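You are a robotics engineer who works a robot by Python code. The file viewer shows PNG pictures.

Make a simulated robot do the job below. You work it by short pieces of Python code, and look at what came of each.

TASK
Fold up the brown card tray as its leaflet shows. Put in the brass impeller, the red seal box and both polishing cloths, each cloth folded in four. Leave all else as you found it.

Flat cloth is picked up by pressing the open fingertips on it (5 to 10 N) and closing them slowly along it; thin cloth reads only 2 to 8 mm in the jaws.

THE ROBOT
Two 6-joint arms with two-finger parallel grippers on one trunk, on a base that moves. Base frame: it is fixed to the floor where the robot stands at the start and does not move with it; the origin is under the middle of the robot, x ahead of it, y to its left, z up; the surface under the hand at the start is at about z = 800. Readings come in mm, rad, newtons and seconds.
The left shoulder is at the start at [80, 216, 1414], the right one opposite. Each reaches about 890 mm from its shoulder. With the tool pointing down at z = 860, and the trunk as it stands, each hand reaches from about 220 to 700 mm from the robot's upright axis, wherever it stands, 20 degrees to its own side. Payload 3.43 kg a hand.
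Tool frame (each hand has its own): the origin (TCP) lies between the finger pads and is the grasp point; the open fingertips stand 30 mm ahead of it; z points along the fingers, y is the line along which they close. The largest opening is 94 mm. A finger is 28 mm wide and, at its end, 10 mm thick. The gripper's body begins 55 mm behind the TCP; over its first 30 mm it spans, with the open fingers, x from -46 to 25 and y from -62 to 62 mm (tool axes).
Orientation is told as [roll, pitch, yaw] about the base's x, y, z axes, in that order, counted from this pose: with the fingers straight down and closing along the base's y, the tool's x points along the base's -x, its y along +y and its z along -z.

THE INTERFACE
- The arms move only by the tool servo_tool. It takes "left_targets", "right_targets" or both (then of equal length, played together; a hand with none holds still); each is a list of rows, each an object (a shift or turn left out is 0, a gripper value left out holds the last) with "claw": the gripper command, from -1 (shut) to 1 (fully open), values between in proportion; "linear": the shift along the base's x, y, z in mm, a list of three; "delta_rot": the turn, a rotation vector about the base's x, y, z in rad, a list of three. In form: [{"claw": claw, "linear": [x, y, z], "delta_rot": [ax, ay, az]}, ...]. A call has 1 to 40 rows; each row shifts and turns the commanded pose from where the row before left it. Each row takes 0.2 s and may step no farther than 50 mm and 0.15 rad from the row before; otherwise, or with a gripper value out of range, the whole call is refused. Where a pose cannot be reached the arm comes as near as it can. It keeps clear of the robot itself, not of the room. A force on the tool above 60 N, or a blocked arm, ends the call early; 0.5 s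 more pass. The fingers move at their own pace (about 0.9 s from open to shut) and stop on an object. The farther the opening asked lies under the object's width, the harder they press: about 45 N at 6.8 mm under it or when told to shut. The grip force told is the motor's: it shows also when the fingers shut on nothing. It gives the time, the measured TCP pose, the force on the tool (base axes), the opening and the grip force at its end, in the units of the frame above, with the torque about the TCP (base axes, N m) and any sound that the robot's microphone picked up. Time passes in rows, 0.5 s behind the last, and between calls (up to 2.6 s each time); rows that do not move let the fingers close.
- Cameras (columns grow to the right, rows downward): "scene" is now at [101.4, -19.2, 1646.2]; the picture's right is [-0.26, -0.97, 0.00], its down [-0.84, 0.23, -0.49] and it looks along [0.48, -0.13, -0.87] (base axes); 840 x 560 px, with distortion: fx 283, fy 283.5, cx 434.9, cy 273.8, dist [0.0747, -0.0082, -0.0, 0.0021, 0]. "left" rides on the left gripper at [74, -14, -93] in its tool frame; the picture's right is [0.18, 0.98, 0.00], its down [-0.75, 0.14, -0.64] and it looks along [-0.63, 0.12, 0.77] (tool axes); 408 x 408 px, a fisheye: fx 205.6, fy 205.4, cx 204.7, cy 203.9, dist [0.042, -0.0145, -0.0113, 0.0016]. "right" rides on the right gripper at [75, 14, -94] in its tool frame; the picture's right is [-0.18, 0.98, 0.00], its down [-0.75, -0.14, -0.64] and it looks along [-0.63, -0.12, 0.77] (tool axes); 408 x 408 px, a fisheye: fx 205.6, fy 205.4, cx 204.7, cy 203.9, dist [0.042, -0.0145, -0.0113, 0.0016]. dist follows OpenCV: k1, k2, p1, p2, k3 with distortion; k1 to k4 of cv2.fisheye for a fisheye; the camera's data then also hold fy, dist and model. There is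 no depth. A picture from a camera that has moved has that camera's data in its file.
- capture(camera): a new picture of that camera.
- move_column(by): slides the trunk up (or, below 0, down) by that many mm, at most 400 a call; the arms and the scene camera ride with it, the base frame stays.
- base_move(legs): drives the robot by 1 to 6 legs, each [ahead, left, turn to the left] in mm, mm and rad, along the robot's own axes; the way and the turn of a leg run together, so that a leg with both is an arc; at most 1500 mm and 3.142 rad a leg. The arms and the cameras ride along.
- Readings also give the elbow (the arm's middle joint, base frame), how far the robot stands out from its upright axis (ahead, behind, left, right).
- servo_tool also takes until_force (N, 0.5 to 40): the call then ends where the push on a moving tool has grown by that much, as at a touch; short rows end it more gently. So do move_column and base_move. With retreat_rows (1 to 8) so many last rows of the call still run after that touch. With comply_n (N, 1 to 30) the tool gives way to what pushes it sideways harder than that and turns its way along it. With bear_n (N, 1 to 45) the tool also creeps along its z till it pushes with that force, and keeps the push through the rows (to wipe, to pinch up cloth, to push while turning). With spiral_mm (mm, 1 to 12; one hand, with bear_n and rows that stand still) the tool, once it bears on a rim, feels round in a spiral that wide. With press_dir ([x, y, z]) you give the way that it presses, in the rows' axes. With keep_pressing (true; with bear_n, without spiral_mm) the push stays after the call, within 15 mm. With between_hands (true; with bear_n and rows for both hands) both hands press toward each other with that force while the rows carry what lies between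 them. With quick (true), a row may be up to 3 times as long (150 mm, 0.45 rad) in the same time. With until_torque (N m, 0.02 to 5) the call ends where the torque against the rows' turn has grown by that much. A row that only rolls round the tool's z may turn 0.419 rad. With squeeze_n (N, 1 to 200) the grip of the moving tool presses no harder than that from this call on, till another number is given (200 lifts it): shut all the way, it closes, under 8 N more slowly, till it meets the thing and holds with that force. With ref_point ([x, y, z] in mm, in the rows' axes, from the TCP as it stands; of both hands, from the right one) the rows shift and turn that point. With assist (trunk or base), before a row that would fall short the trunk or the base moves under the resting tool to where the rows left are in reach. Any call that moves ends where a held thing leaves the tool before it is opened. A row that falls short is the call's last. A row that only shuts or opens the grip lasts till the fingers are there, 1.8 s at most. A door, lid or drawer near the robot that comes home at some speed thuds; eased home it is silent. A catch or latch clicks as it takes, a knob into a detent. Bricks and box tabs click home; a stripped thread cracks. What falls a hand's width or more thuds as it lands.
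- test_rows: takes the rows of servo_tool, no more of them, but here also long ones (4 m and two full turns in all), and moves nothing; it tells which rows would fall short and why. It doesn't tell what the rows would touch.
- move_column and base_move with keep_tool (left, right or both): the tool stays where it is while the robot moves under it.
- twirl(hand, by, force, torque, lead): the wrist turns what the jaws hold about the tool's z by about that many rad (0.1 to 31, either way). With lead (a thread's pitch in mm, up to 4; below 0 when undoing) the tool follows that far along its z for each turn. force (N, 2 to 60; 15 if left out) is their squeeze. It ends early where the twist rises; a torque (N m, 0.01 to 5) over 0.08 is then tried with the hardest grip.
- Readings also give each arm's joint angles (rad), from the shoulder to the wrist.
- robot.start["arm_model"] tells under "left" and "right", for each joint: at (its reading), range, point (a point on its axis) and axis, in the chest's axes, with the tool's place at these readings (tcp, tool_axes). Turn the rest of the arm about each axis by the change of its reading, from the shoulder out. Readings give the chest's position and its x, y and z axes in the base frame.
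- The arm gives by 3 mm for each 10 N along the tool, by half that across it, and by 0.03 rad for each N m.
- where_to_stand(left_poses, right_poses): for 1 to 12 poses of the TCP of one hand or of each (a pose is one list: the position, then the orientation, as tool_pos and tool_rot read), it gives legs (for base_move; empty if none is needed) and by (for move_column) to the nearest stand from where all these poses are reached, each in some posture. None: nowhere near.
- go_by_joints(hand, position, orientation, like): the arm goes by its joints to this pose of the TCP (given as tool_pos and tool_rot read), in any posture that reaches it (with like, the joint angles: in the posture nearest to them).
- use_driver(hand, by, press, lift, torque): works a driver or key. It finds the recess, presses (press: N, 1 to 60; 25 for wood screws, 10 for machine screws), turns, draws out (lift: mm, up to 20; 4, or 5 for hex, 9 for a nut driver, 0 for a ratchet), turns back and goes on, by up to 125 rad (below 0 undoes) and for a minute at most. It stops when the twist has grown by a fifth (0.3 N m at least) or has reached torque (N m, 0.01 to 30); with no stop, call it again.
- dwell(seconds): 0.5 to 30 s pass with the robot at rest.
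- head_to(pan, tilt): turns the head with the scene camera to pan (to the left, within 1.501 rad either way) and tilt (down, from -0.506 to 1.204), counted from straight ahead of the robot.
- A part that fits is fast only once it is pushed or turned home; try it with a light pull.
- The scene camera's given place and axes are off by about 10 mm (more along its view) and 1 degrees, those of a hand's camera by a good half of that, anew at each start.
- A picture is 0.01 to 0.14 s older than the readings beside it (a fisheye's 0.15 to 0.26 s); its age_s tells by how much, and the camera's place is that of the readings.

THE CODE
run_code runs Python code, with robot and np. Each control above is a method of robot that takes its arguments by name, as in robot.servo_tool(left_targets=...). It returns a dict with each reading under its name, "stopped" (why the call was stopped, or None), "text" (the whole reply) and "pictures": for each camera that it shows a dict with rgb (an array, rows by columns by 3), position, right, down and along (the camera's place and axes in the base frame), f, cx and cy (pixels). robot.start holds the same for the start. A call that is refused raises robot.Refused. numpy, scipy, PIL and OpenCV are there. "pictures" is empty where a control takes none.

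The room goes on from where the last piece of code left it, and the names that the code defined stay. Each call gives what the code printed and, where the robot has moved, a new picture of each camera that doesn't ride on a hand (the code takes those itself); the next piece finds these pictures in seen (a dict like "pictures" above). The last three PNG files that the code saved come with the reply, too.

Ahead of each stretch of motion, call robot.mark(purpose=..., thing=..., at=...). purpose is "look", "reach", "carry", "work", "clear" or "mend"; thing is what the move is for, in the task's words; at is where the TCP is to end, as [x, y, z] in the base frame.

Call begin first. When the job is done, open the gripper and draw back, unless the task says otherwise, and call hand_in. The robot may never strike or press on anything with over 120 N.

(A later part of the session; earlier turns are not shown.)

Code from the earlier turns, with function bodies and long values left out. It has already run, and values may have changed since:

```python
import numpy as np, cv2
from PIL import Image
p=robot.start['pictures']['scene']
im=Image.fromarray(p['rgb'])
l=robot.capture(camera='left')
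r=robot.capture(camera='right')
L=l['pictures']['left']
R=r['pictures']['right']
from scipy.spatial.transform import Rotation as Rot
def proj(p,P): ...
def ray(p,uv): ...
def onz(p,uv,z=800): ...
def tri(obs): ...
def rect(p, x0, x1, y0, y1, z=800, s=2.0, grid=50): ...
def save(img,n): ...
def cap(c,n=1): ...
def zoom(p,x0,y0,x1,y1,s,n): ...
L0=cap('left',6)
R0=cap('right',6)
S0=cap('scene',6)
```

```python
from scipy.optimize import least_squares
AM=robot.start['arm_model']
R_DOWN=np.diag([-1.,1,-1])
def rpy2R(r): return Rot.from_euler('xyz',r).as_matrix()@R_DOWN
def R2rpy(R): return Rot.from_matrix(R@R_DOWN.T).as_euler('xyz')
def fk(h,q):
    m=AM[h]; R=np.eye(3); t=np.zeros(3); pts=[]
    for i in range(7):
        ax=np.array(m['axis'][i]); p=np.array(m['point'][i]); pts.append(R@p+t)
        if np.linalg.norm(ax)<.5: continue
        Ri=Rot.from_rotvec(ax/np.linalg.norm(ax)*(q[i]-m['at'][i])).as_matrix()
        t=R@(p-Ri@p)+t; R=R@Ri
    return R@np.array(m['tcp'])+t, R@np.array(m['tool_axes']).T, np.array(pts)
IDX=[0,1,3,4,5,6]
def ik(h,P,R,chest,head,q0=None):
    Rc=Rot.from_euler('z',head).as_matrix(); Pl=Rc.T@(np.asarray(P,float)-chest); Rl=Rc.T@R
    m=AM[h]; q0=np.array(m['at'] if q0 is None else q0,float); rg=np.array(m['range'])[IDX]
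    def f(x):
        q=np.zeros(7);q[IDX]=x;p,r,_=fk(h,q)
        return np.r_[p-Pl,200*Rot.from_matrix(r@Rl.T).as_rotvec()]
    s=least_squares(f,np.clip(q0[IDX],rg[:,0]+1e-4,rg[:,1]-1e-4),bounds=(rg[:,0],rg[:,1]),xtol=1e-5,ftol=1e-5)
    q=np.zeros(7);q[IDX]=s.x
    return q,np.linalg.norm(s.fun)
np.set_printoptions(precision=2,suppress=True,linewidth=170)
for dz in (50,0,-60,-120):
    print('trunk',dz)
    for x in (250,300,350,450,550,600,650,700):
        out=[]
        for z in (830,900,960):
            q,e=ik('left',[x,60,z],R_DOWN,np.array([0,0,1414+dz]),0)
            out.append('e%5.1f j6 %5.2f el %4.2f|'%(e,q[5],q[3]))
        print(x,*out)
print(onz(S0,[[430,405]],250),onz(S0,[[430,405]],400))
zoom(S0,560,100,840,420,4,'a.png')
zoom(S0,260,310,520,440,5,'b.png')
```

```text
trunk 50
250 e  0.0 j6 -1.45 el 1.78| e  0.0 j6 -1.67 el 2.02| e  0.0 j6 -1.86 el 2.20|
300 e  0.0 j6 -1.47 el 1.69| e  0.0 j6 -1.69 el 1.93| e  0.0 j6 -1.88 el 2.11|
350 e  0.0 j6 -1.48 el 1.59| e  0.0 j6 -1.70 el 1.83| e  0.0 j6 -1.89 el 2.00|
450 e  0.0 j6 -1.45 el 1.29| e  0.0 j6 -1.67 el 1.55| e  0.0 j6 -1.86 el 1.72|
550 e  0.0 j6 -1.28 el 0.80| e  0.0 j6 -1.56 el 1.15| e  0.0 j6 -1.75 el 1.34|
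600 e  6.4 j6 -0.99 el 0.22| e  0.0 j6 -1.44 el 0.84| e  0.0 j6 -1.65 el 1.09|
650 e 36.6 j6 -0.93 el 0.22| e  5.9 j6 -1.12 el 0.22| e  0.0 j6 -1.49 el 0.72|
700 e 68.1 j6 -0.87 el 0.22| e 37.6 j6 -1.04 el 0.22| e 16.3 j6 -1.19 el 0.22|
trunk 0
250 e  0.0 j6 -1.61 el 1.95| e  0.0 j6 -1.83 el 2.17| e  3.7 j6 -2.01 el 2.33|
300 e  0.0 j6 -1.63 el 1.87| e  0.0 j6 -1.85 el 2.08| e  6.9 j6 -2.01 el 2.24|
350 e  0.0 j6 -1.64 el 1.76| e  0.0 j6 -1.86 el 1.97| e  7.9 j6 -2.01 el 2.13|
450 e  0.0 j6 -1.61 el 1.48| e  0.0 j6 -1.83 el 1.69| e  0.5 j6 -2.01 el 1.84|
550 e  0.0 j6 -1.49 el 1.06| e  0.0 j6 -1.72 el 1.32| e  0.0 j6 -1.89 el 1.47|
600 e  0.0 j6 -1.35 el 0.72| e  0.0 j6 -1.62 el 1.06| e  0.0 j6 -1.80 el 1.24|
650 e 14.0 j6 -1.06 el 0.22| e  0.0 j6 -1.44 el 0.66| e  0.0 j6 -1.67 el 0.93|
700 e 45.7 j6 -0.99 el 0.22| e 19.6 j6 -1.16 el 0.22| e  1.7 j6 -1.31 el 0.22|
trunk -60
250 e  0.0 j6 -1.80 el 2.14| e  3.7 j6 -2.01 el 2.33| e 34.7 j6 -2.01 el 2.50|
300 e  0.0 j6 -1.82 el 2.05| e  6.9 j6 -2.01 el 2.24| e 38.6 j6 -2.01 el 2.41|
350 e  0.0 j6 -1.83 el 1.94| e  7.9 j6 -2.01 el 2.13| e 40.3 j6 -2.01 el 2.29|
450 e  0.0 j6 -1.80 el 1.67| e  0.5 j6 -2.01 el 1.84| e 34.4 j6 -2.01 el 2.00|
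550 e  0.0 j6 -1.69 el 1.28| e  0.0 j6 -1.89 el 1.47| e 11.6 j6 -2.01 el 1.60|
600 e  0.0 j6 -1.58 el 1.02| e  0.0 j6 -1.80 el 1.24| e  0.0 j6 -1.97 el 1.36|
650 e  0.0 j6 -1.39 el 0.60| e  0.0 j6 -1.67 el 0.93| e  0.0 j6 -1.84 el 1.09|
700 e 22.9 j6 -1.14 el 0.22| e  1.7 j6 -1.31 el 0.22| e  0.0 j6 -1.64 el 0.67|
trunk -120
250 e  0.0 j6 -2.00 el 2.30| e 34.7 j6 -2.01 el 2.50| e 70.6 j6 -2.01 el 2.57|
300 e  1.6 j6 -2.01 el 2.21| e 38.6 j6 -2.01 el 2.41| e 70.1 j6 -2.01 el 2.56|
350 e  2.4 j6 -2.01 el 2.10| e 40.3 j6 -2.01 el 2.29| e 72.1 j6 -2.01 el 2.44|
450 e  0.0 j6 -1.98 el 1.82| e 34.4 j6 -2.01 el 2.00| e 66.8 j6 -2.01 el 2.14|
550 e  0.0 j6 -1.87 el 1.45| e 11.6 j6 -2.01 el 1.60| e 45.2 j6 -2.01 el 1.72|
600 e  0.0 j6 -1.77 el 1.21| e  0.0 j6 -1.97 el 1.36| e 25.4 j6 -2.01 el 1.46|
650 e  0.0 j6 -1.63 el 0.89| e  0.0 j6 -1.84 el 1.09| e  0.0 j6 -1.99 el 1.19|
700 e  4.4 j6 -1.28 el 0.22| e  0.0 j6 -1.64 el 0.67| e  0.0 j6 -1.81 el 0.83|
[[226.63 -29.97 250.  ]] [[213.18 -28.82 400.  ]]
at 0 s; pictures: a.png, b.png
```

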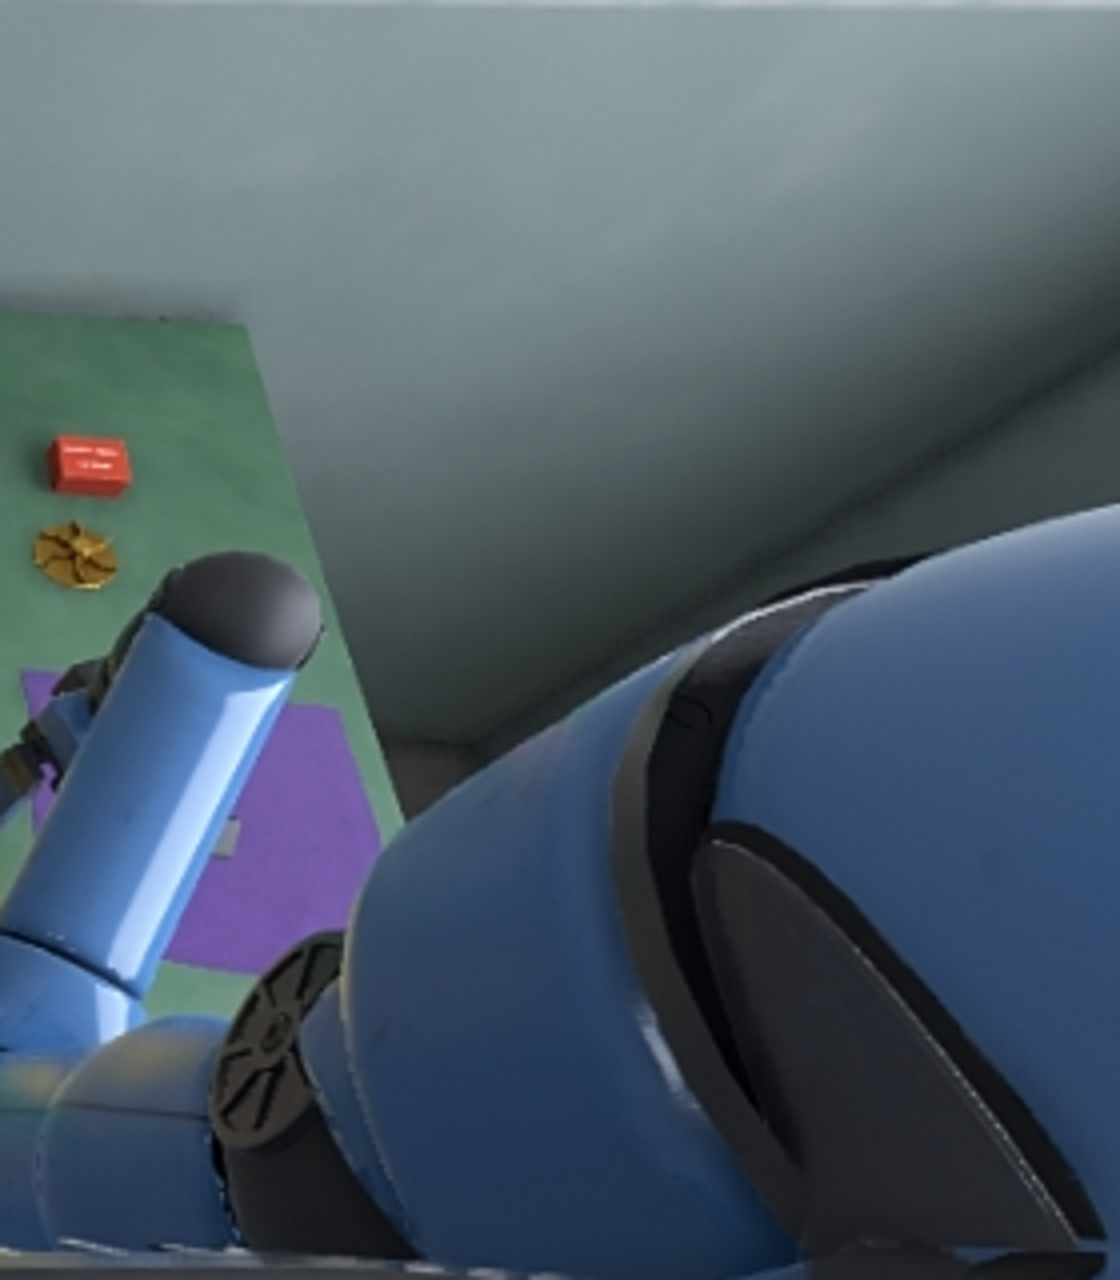

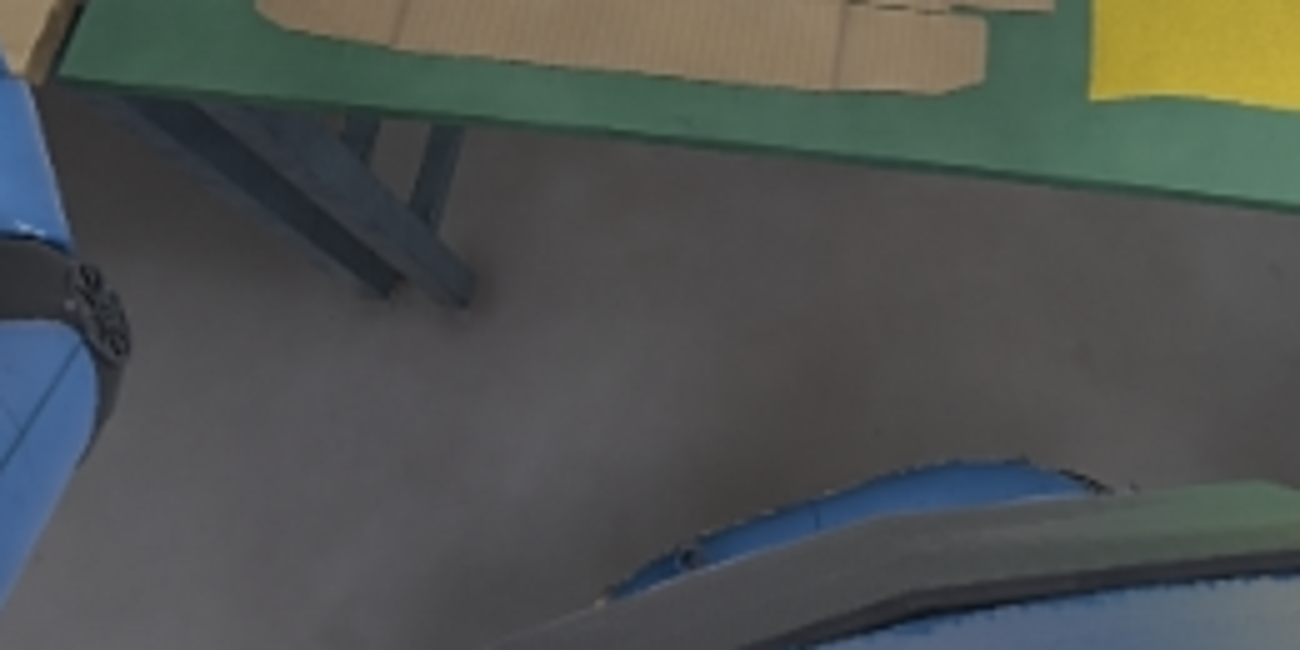

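```python
ST=dict(robot.start); LOG=[]
def upd(r,show=True):
    for k,v in r.items():
        if k!='pictures': ST[k]=v
    LOG.append({k:v for k,v in r.items() if k!='pictures'})
    if show:
        t=r['text'].split('\n')
        keys=('time','left_','right_','trunk','robot x','stands','chest','head')
        extra=[x for x in t if not x.startswith(keys)]
        print('t',r.get('time'),'stopped:',r['stopped'],'|',' / '.join(extra))
        for h in ('left','right'):
            print('  ',h,ST[h+'_tool_pos'],ST[h+'_tool_rot'],'F',ST[h+'_wrist_force'],'T',ST[h+'_torque'],'w',ST[h+'_width'],ST[h+'_finger_force'])
    return r
def leg_to(x,y,th):
    x0,y0,h0=ST['robot x, y, heading']; c,s=np.cos(h0),np.sin(h0)
    d=np.array([[c,s],[-s,c]])@np.array([x-x0,y-y0]); t=th-h0
    V=np.eye(2) if abs(t)<1e-4 else np.array([[np.sin(t),-(1-np.cos(t))],[1-np.cos(t),np.sin(t)]])/t
    a=np.linalg.solve(V,d); return [float(a[0]),float(a[1]),float(t)]
lg=leg_to(193,151,-0.368); print(lg)
robot.mark(purpose='reach',thing='brown card tray',at=[615,60,835])
r=upd(robot.base_move(legs=[lg])); print(r['text'])
L1=cap('left',4);R1=cap('right',4);S1=cap('scene',4)
save(np.hstack([L1['rgb'],R1['rgb']]),'a.png')
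```

```text
[160.7586898521298, 185.8780129948102, -0.364]
t 2.7 stopped: None | 
   left [855.1, 265.6, 973.6] [0.0, 0.0, -0.366] F [-0.7, -1.2, 0.3] T [0.17, -0.14, 0.27] w 94.0 0.1
   right [333.7, -435.2, 914.1] [0.0, 0.002, -0.366] F [1.0, -0.3, -0.5] T [0.26, 0.18, -0.16] w 94.0 0.1
time: 2.7
left_tool_pos: [855.1, 265.6, 973.6]
left_tool_rot: [0.0, 0.0, -0.366]
left_wrist_force: [-0.7, -1.2, 0.3]
left_torque: [0.17, -0.14, 0.27]
left_width: 94.0
left_finger_force: 0.1
left_joint angles: [0.25, 0.485, 0.0, 1.417, 0.0, -1.901, -0.25]
left_elbow: [544.0, 302.0, 1110.9]
right_tool_pos: [333.7, -435.2, 914.1]
right_tool_rot: [0.0, 0.002, -0.366]
right_wrist_force: [1.0, -0.3, -0.5]
right_torque: [0.26, 0.18, -0.16]
right_width: 94.0
right_finger_force: 0.1
right_joint angles: [0.82, 0.098, 0.0, 1.784, 0.0, -1.881, -0.822]
right_elbow: [216.0, -145.0, 1057.0]
trunk travel left (down, up): [-746.0, 94.0]
robot x, y, heading: [190.9, 153.2, -0.363]
stands out: [620.0, 380.0, 400.0, 560.0]
chest position: [192.4, 152.7, 1414.1]
chest axes: [[0.9336, -0.3583, -0.0007], [0.3583, 0.9336, -0.0006], [0.0008, 0.0003, 1.0]]
head pan, tilt: [-0.264, 1.054]
at 3 s; pictures: scene, a.png
```

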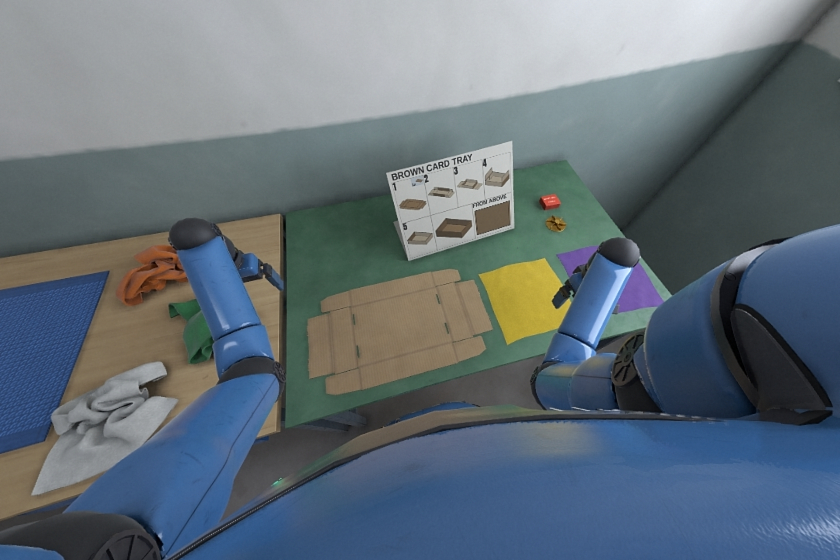

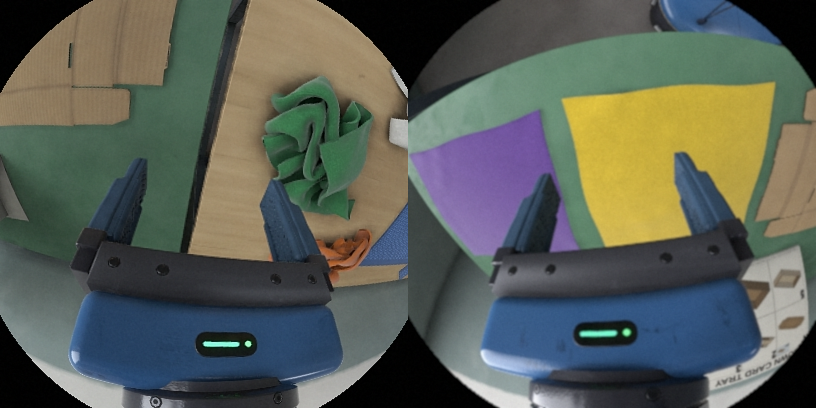

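```python
TH=-0.366
RW=Rot.from_euler('z',TH).as_matrix()
def W2B(P): return np.asarray(P,float)@RW.T
def B2W(P): return np.asarray(P,float)@RW
def camW(p):
    q=dict(p)
    for k in ('position','right','down','along'): q[k]=B2W(p[k])
    return q
save(rect(camW(S1),350,950,-650,560,s=1.5),'a.png')
save(rect(camW(L1),500,850,150,560,s=3),'b.png')
save(rect(camW(R1),330,750,-650,80,s=2),'c.png')
```

```text
at 3 s; pictures: a.png, b.png, c.png
```

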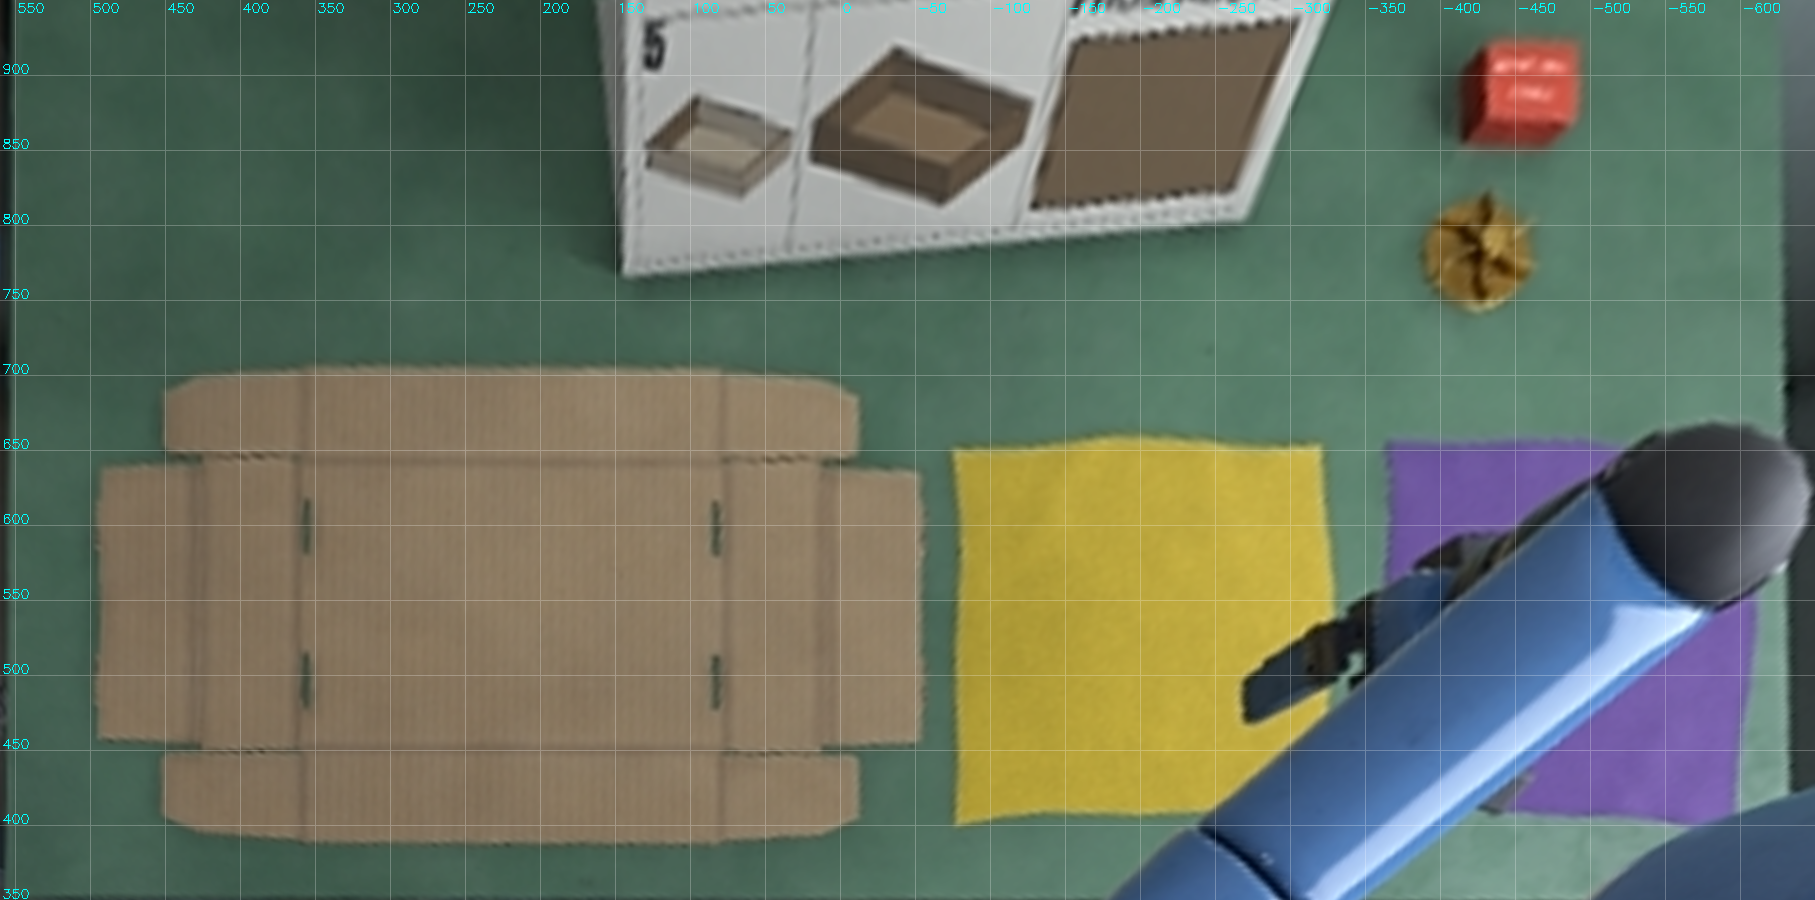

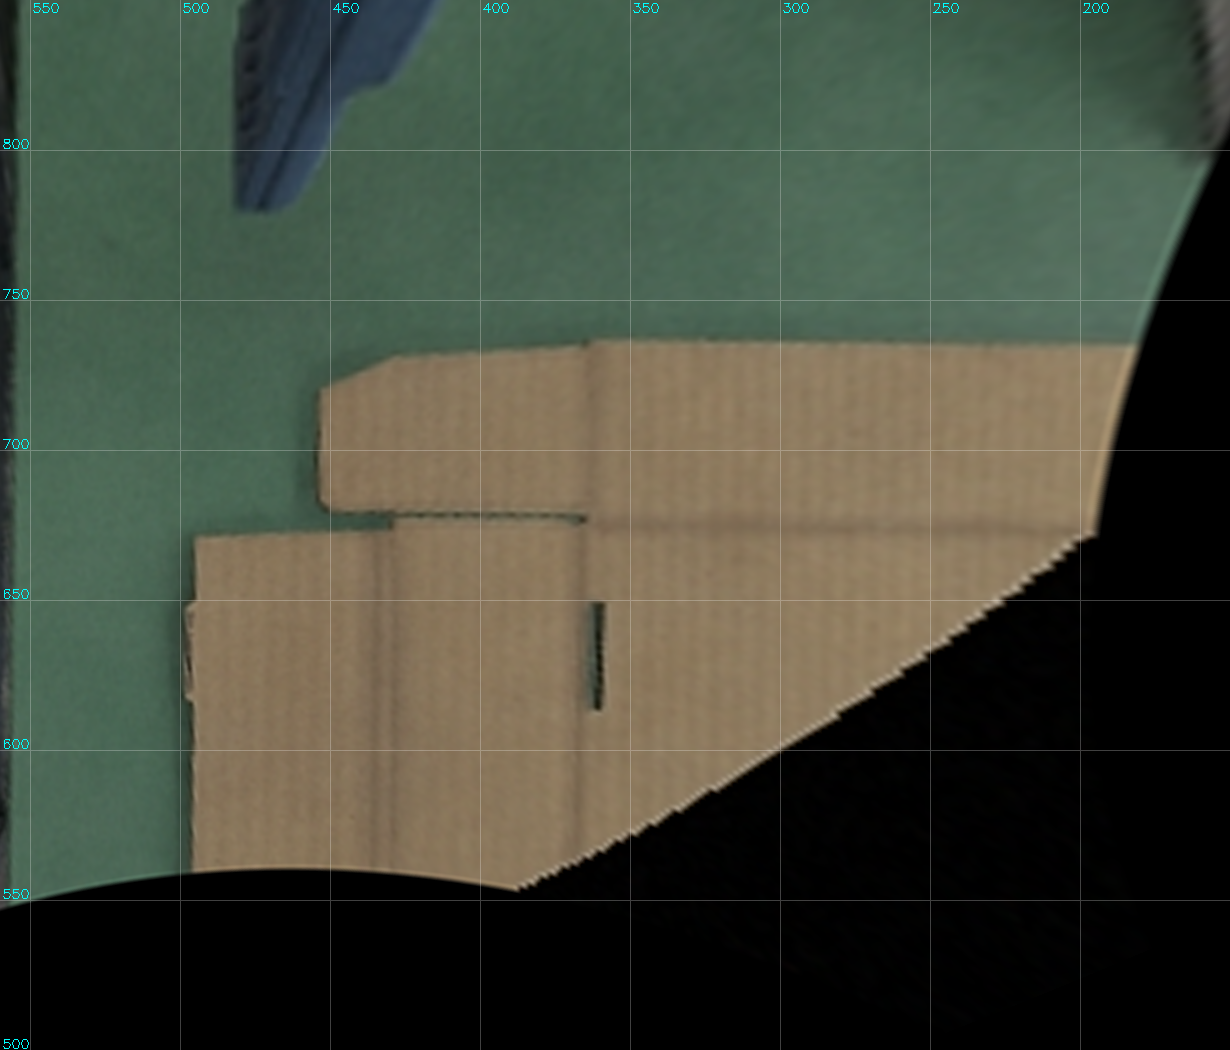

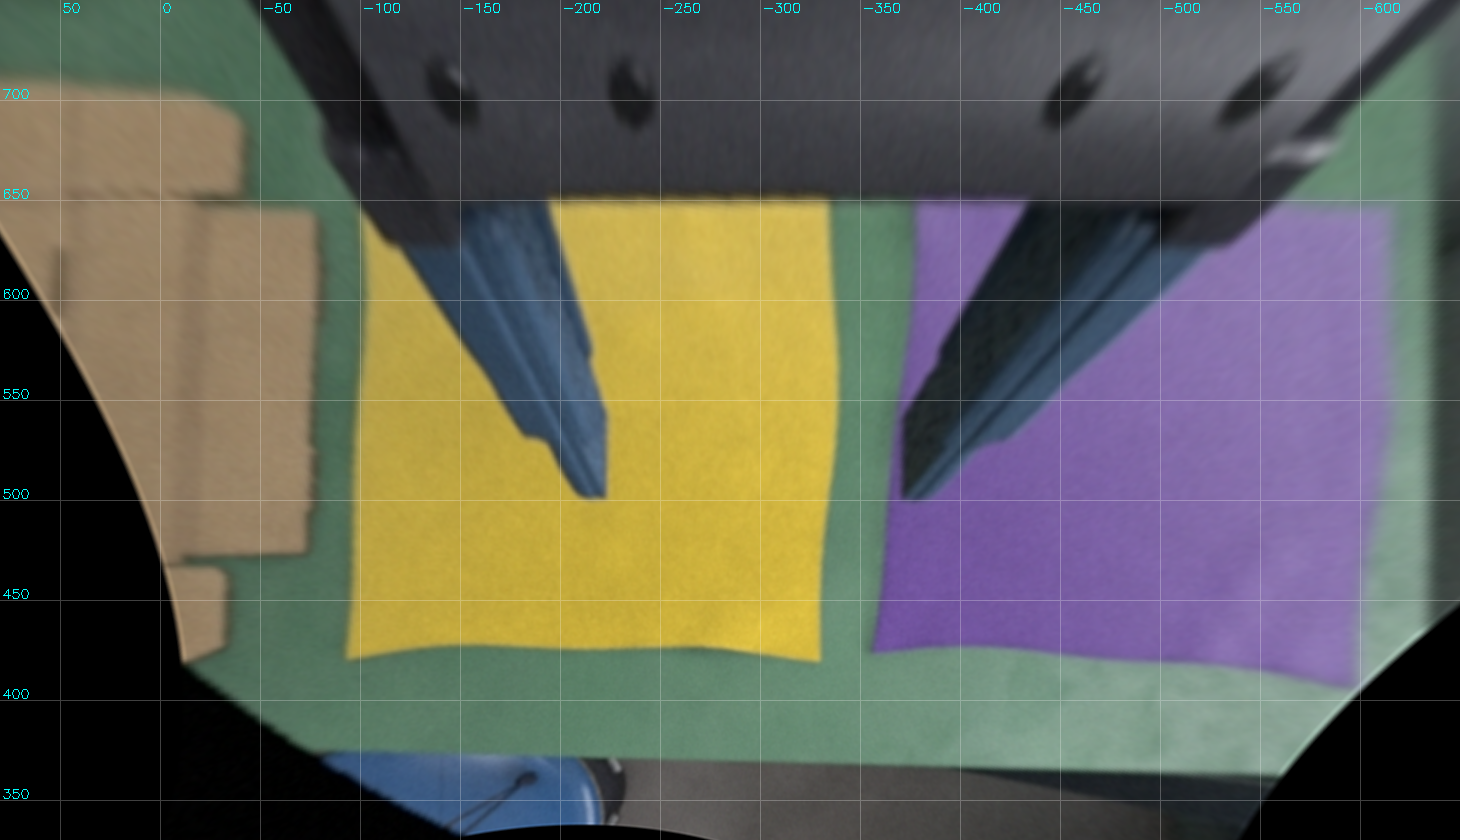

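```python
from scipy.spatial.transform import Slerp
def Rx(a): return Rot.from_euler('x',a,degrees=True).as_matrix()
def Ry(a): return Rot.from_euler('y',a,degrees=True).as_matrix()
def Rz(a): return Rot.from_euler('z',a,degrees=True).as_matrix()
def ori(yaw=0,rx=0,ry=0): return Rx(rx)@Ry(ry)@Rz(yaw)@R_DOWN   # in W: yaw first, then leans about W axes
def pose(h): return B2W(ST[h+'_tool_pos']), RW.T@rpy2R(ST[h+'_tool_rot'])
def claw(w): return float(np.clip(w/47.-1,-1,1))
CL={'left':94.,'right':94.}
def dense(P0,R0,w0,wps,rnd=0):
    # wps: list of (P,R,width); returns dense arrays with rounded corners
    Ps=[np.asarray(P0,float)];Rs=[R0];ws=[w0]
    for wp in wps:
        Ps.append(np.asarray(wp[0],float)); Rs.append(wp[1] if len(wp)>1 and wp[1] is not None else Rs[-1]); ws.append(wp[2] if len(wp)>2 and wp[2] is not None else ws[-1])
    Ps=np.array(Ps);Rr=Rot.from_matrix(np.array(Rs))
    d=np.maximum(np.maximum(np.linalg.norm(np.diff(Ps,axis=0),axis=1),(Rr[1:]*Rr[:-1].inv()).magnitude()*300),1e-3)
    s=np.r_[0,np.cumsum(d)]; ss=np.linspace(0,s[-1],max(int(s[-1]*2),5))
    P=np.stack([np.interp(ss,s,Ps[:,i]) for i in range(3)],1)
    if rnd>0:
        k=int(min(rnd*2,len(P)//2-1))
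        if k>0:
            Pp=np.r_[2*P[0]-P[k:0:-1],P,2*P[-1]-P[-2:-k-2:-1]]; ker=np.hanning(2*k+1);ker/=ker.sum()
            P=np.stack([np.convolve(Pp[:,i],ker,'valid') for i in range(3)],1)
    return ss,P,Slerp(s,Rr),(s,np.array(ws))
def prof(n,ease=True):
    v=np.ones(n)
    if ease and n>=4: v[0]=v[-1]=.45
    if ease and n>=8: v[1]=v[-2]=.8
    return np.cumsum(v)/v.sum()
def plan(h,wps,step=35,n=None,rnd=20,ease=True,start=None):
    P0,R0=pose(h) if start is None else start[:2]
    ss,P,sl,(s,ws)=dense(P0,R0,CL[h] if start is None or len(start)<3 else start[2],wps,rnd)
    if n is None:
        n=max(1,int(np.ceil(ss[-1]/step)))
        while np.max(np.diff(np.r_[0,prof(n,ease)]))*ss[-1]>min(step*1.05,44): n+=1
    t=np.minimum(prof(n,ease)*ss[-1],s[-1])
    return [(np.array([np.interp(x,ss,P[:,i]) for i in range(3)]),sl(x).as_matrix(),float(np.interp(x,s,ws))) for x in t]
def torows(h,tr,start=None,grip=True):
    P,R=pose(h) if start is None else start[:2]; rows=[]; wl=CL[h]
    for (p,r,w) in tr:
        row={'linear':[float(x) for x in W2B(p-P)],'delta_rot':[float(x) for x in W2B(Rot.from_matrix(r@R.T).as_rotvec())]}
        if grip and abs(w-wl)>1e-6: row['claw']=claw(w); wl=w
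        rows.append(row); P,R=p,r
    return rows
CMD={}
def run(left=None,right=None,test=False,show=True,starts={},**kw):
    a={}; n=max(len(x) for x in (left,right) if x is not None)
    for h,tr in (('left',left),('right',right)):
        if tr is not None: a[h+'_targets']=torows(h,list(tr)+[tr[-1]]*(n-len(tr)),starts.get(h))
    if test: return robot.test_rows(**a)['text']
    r=robot.servo_tool(**a,**kw); upd(r,False)
    for h,tr in (('left',left),('right',right)):
        if tr is not None: CL[h]=tr[-1][2]; CMD[h]=tr[-1]
    if show: rep(r)
    return r
def rep(r):
    t=r['text'].split('\n'); keys=('time','left_tool','right_tool','left_wrist','right_wrist','left_torque','right_torque','left_width','right_width','left_finger','right_finger','left_joint','right_joint','left_elbow','right_elbow','trunk travel','robot x','stands','chest','head')
    print('t',r.get('time'),'stopped:',r['stopped'],'|',' / '.join(x for x in t if not x.startswith(keys)))
    for h in ('left','right'):
        P,R=pose(h); e=Rot.from_matrix(R@R_DOWN.T).as_euler('zyx',degrees=True)
        print('  ',h,P.round(1),'yaw,ry,rx',e.round(1),'F',B2W(ST[h+'_wrist_force']).round(1),'T',B2W(ST[h+'_torque']).round(2),'w',ST[h+'_width'],ST[h+'_finger_force'])
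def both(lw,rw,step=35,rnd=20):
    n=max(len(plan('left',lw,step,rnd=rnd)),len(plan('right',rw,step,rnd=rnd)))
    return dict(left=plan('left',lw,n=n,rnd=rnd),right=plan('right',rw,n=n,rnd=rnd))
lw=[([565,293,870],ori(0))]; rw=[([452,155,875],ori(90,ry=-2.5))]
print(pose('left')[0],pose('right')[0])
print(run(**both(lw,rw),test=True))
print(run(**both(lw+[([565,293,832],)],rw+[([452,155,832],),([560,155,870],),([680,155,832],)],step=44),test=True))
print(ori(90,ry=-2.5))
```

```text
[703.41 554.03 973.6 ] [ 467.35 -286.95  914.1 ]
every row is in reach
every row is in reach
[[-0.   -1.    0.04]
 [-1.    0.    0.  ]
 [-0.   -0.04 -1.  ]]
at 3 s; pictures: scene
```

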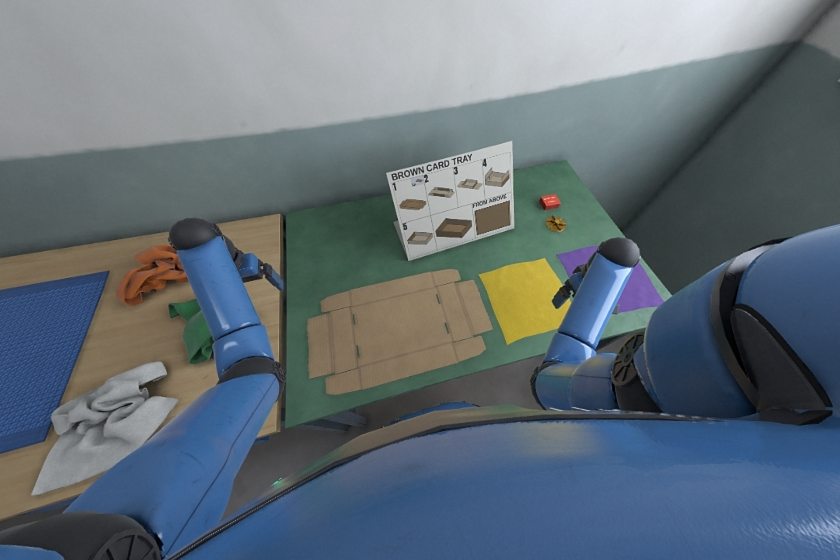

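```python
robot.mark(purpose='reach',thing='brown card tray',at=list(map(float,W2B([452,155,875]))))
PIC={}
def snap(name,cams=('left','right','scene'),n=3):
    for c in cams:
        p=camW(cap(c,n))
        if c!='scene': p['tool']=pose(c); p['width']=ST[c+'_width']
        p['cam']=c; PIC[name+c[0]]=p
# keep the earlier pictures with their tool poses
for nm,p,c,st in (('0l',L0,'left',robot.start),('0r',R0,'right',robot.start),('0s',S0,'scene',robot.start),('1l',L1,'left',dict(ST)),('1r',R1,'right',dict(ST)),('1s',S1,'scene',dict(ST))):
    q=camW(p);q['cam']=c
    if c!='scene': q['tool']=(B2W(st[c+'_tool_pos']),RW.T@rpy2R(st[c+'_tool_rot'])); q['width']=94.
    PIC[nm]=q
run(**both(lw,rw,step=42))
snap('2')
def two(name,n='a.png',s=2):
    im=np.hstack([PIC[name+'l']['rgb'],PIC[name+'r']['rgb']]); save(cv2.resize(im,None,fx=s,fy=s,interpolation=cv2.INTER_CUBIC),n)
two('2')
save(rect(PIC['2l'],350,750,-100,520,s=2.5),'b.png')
save(rect(PIC['2r'],350,750,-100,520,s=2.5),'c.png')
```

```text
t 5.7 stopped: None | left joints allow a turn about the tool's z of: [3.316, -2.618] / right joints allow a turn about the tool's z of: [3.84, -1.92]
   left [563.5 292.3 870.4] yaw,ry,rx [ 0.  -0.1  0. ] F [ 0.1 -1.2 -0.6] T [-0.03 -0.06  0.22] w 94.0 0.0
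   right [450.7 155.3 874.7] yaw,ry,rx [89.9 -2.7 -0.3] F [-0.2  0.   0.4] T [ 0.32  0.4  -0.07] w 94.0 0.0
at 6 s; pictures: scene, a.png, b.png, c.png
```

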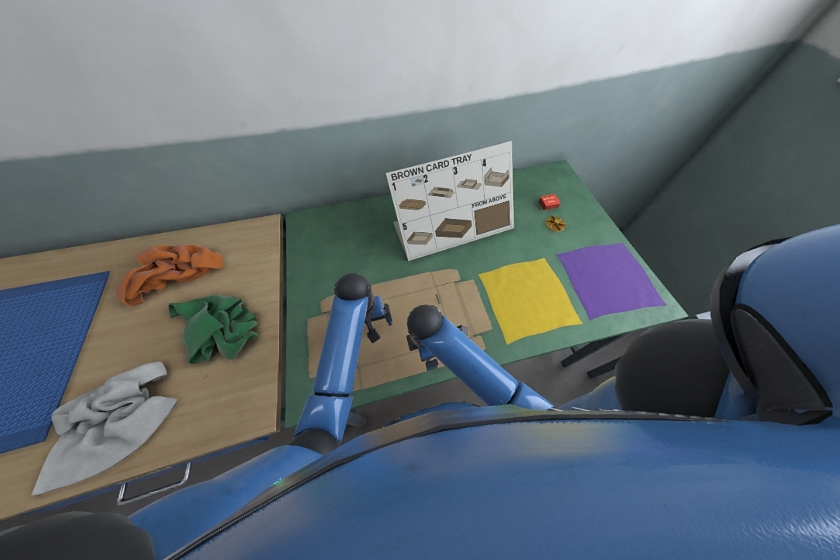

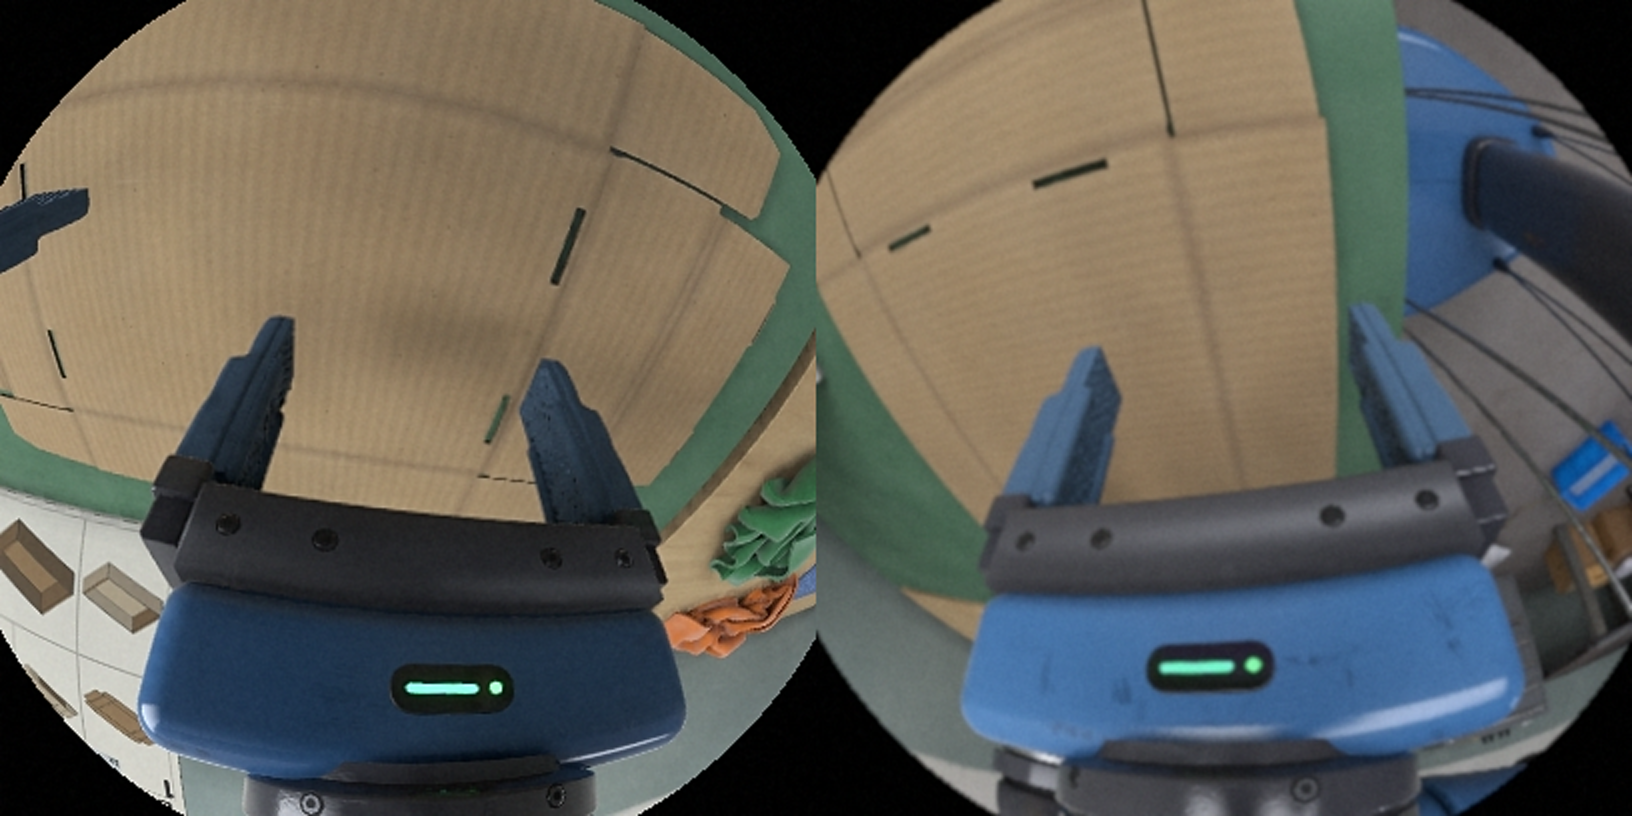

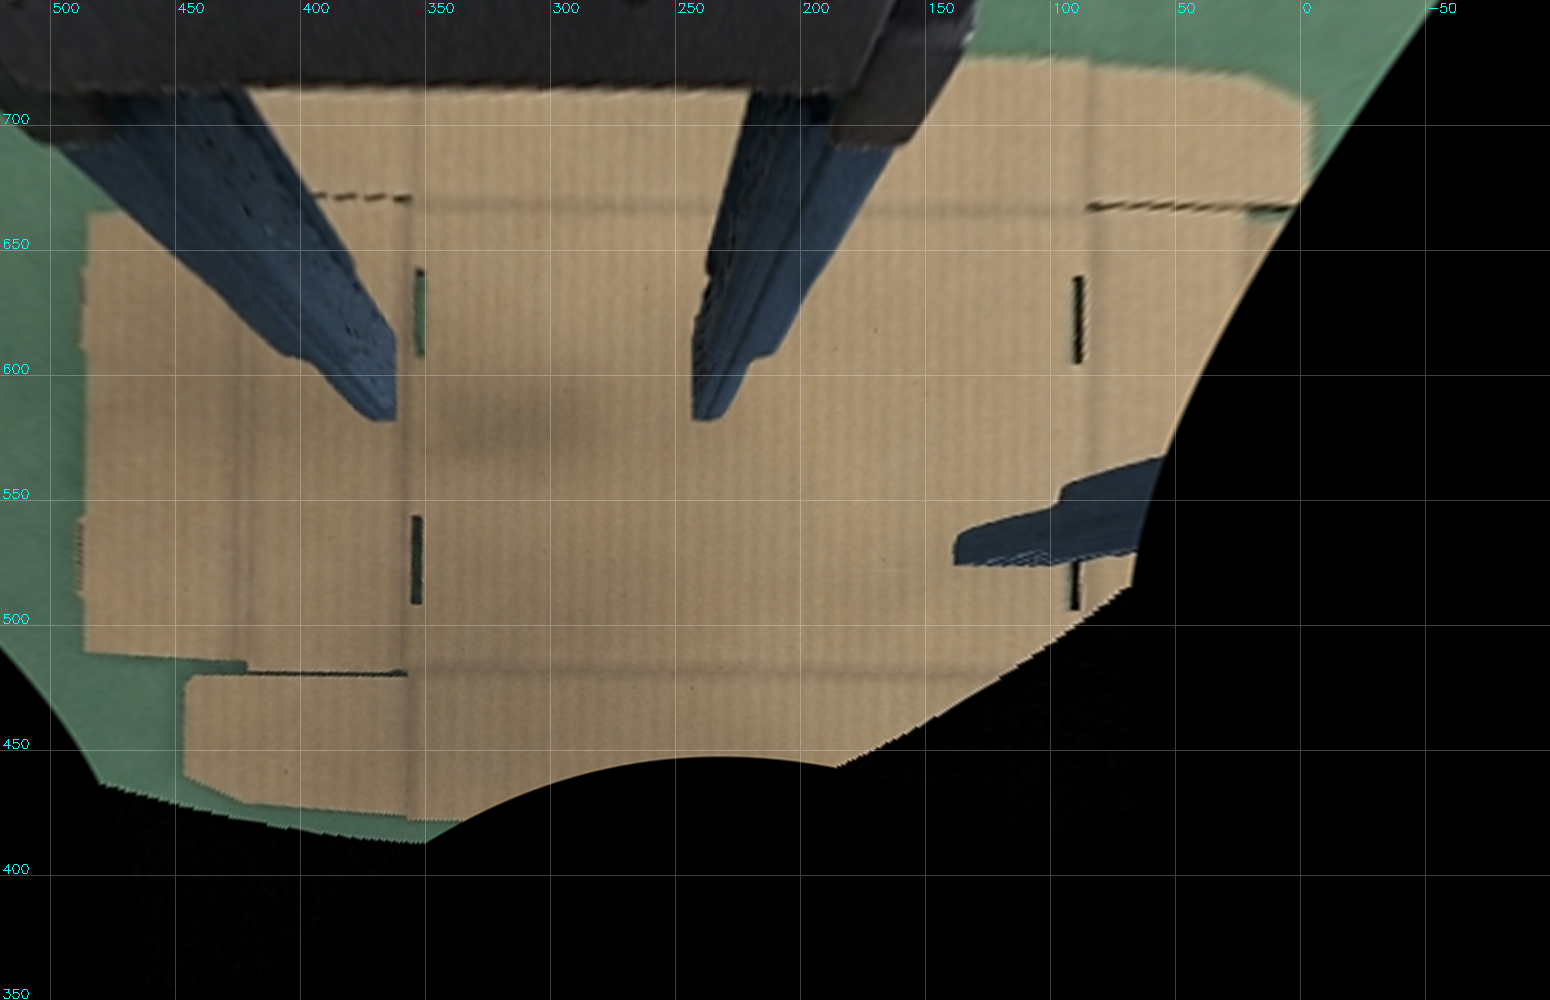

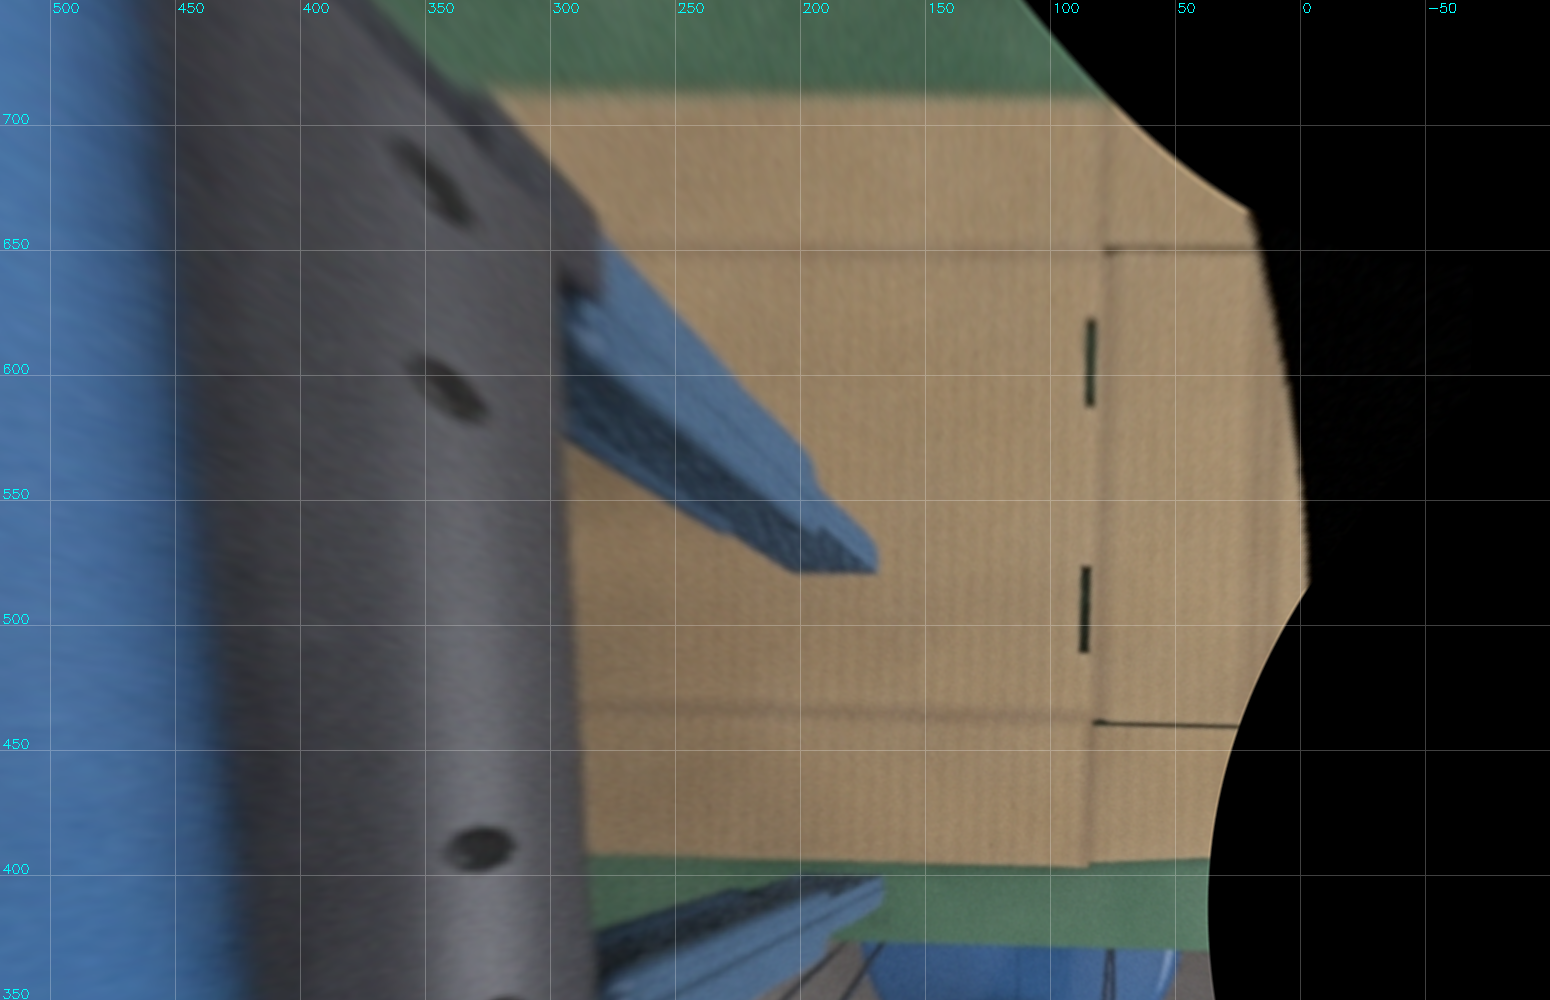

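```python
save(rect(PIC['0l'],350,750,150,560,s=3),'a.png')
save(rect(PIC['0r'],330,750,-650,100,s=2),'b.png')
im=np.hstack([PIC['2l']['rgb'][140:240,100:310],PIC['2r']['rgb'][140:240,100:310]])
save(np.vstack([cv2.resize(PIC[k]['rgb'][140:240,100:310],None,fx=7,fy=7,interpolation=cv2.INTER_CUBIC) for k in ('2l','2r')]),'c.png')
for k in ('0l','1l','2l','0r','1r','2r'):
    p=PIC[k];P,R=p['tool']; print(k,R.T@(p['position']-P),R.T@p['right'],R.T@p['along'])
```

```text
0l [ 73.51 -13.1  -93.35] [0.18 0.98 0.  ] [-0.63  0.12  0.77]
1l [ 73.91 -12.8  -93.3 ] [0.18 0.98 0.  ] [-0.63  0.12  0.77]
2l [ 73.82 -12.84 -93.25] [ 0.18  0.98 -0.  ] [-0.63  0.12  0.77]
0r [ 75.8  14.4 -93.8] [-0.19  0.98  0.  ] [-0.63 -0.12  0.77]
1r [ 75.9   14.25 -93.65] [-0.19  0.98  0.  ] [-0.63 -0.12  0.77]
2r [ 75.12  14.97 -93.73] [-0.19  0.98  0.  ] [-0.63 -0.12  0.77]
at 6 s; pictures: a.png, b.png, c.png
```

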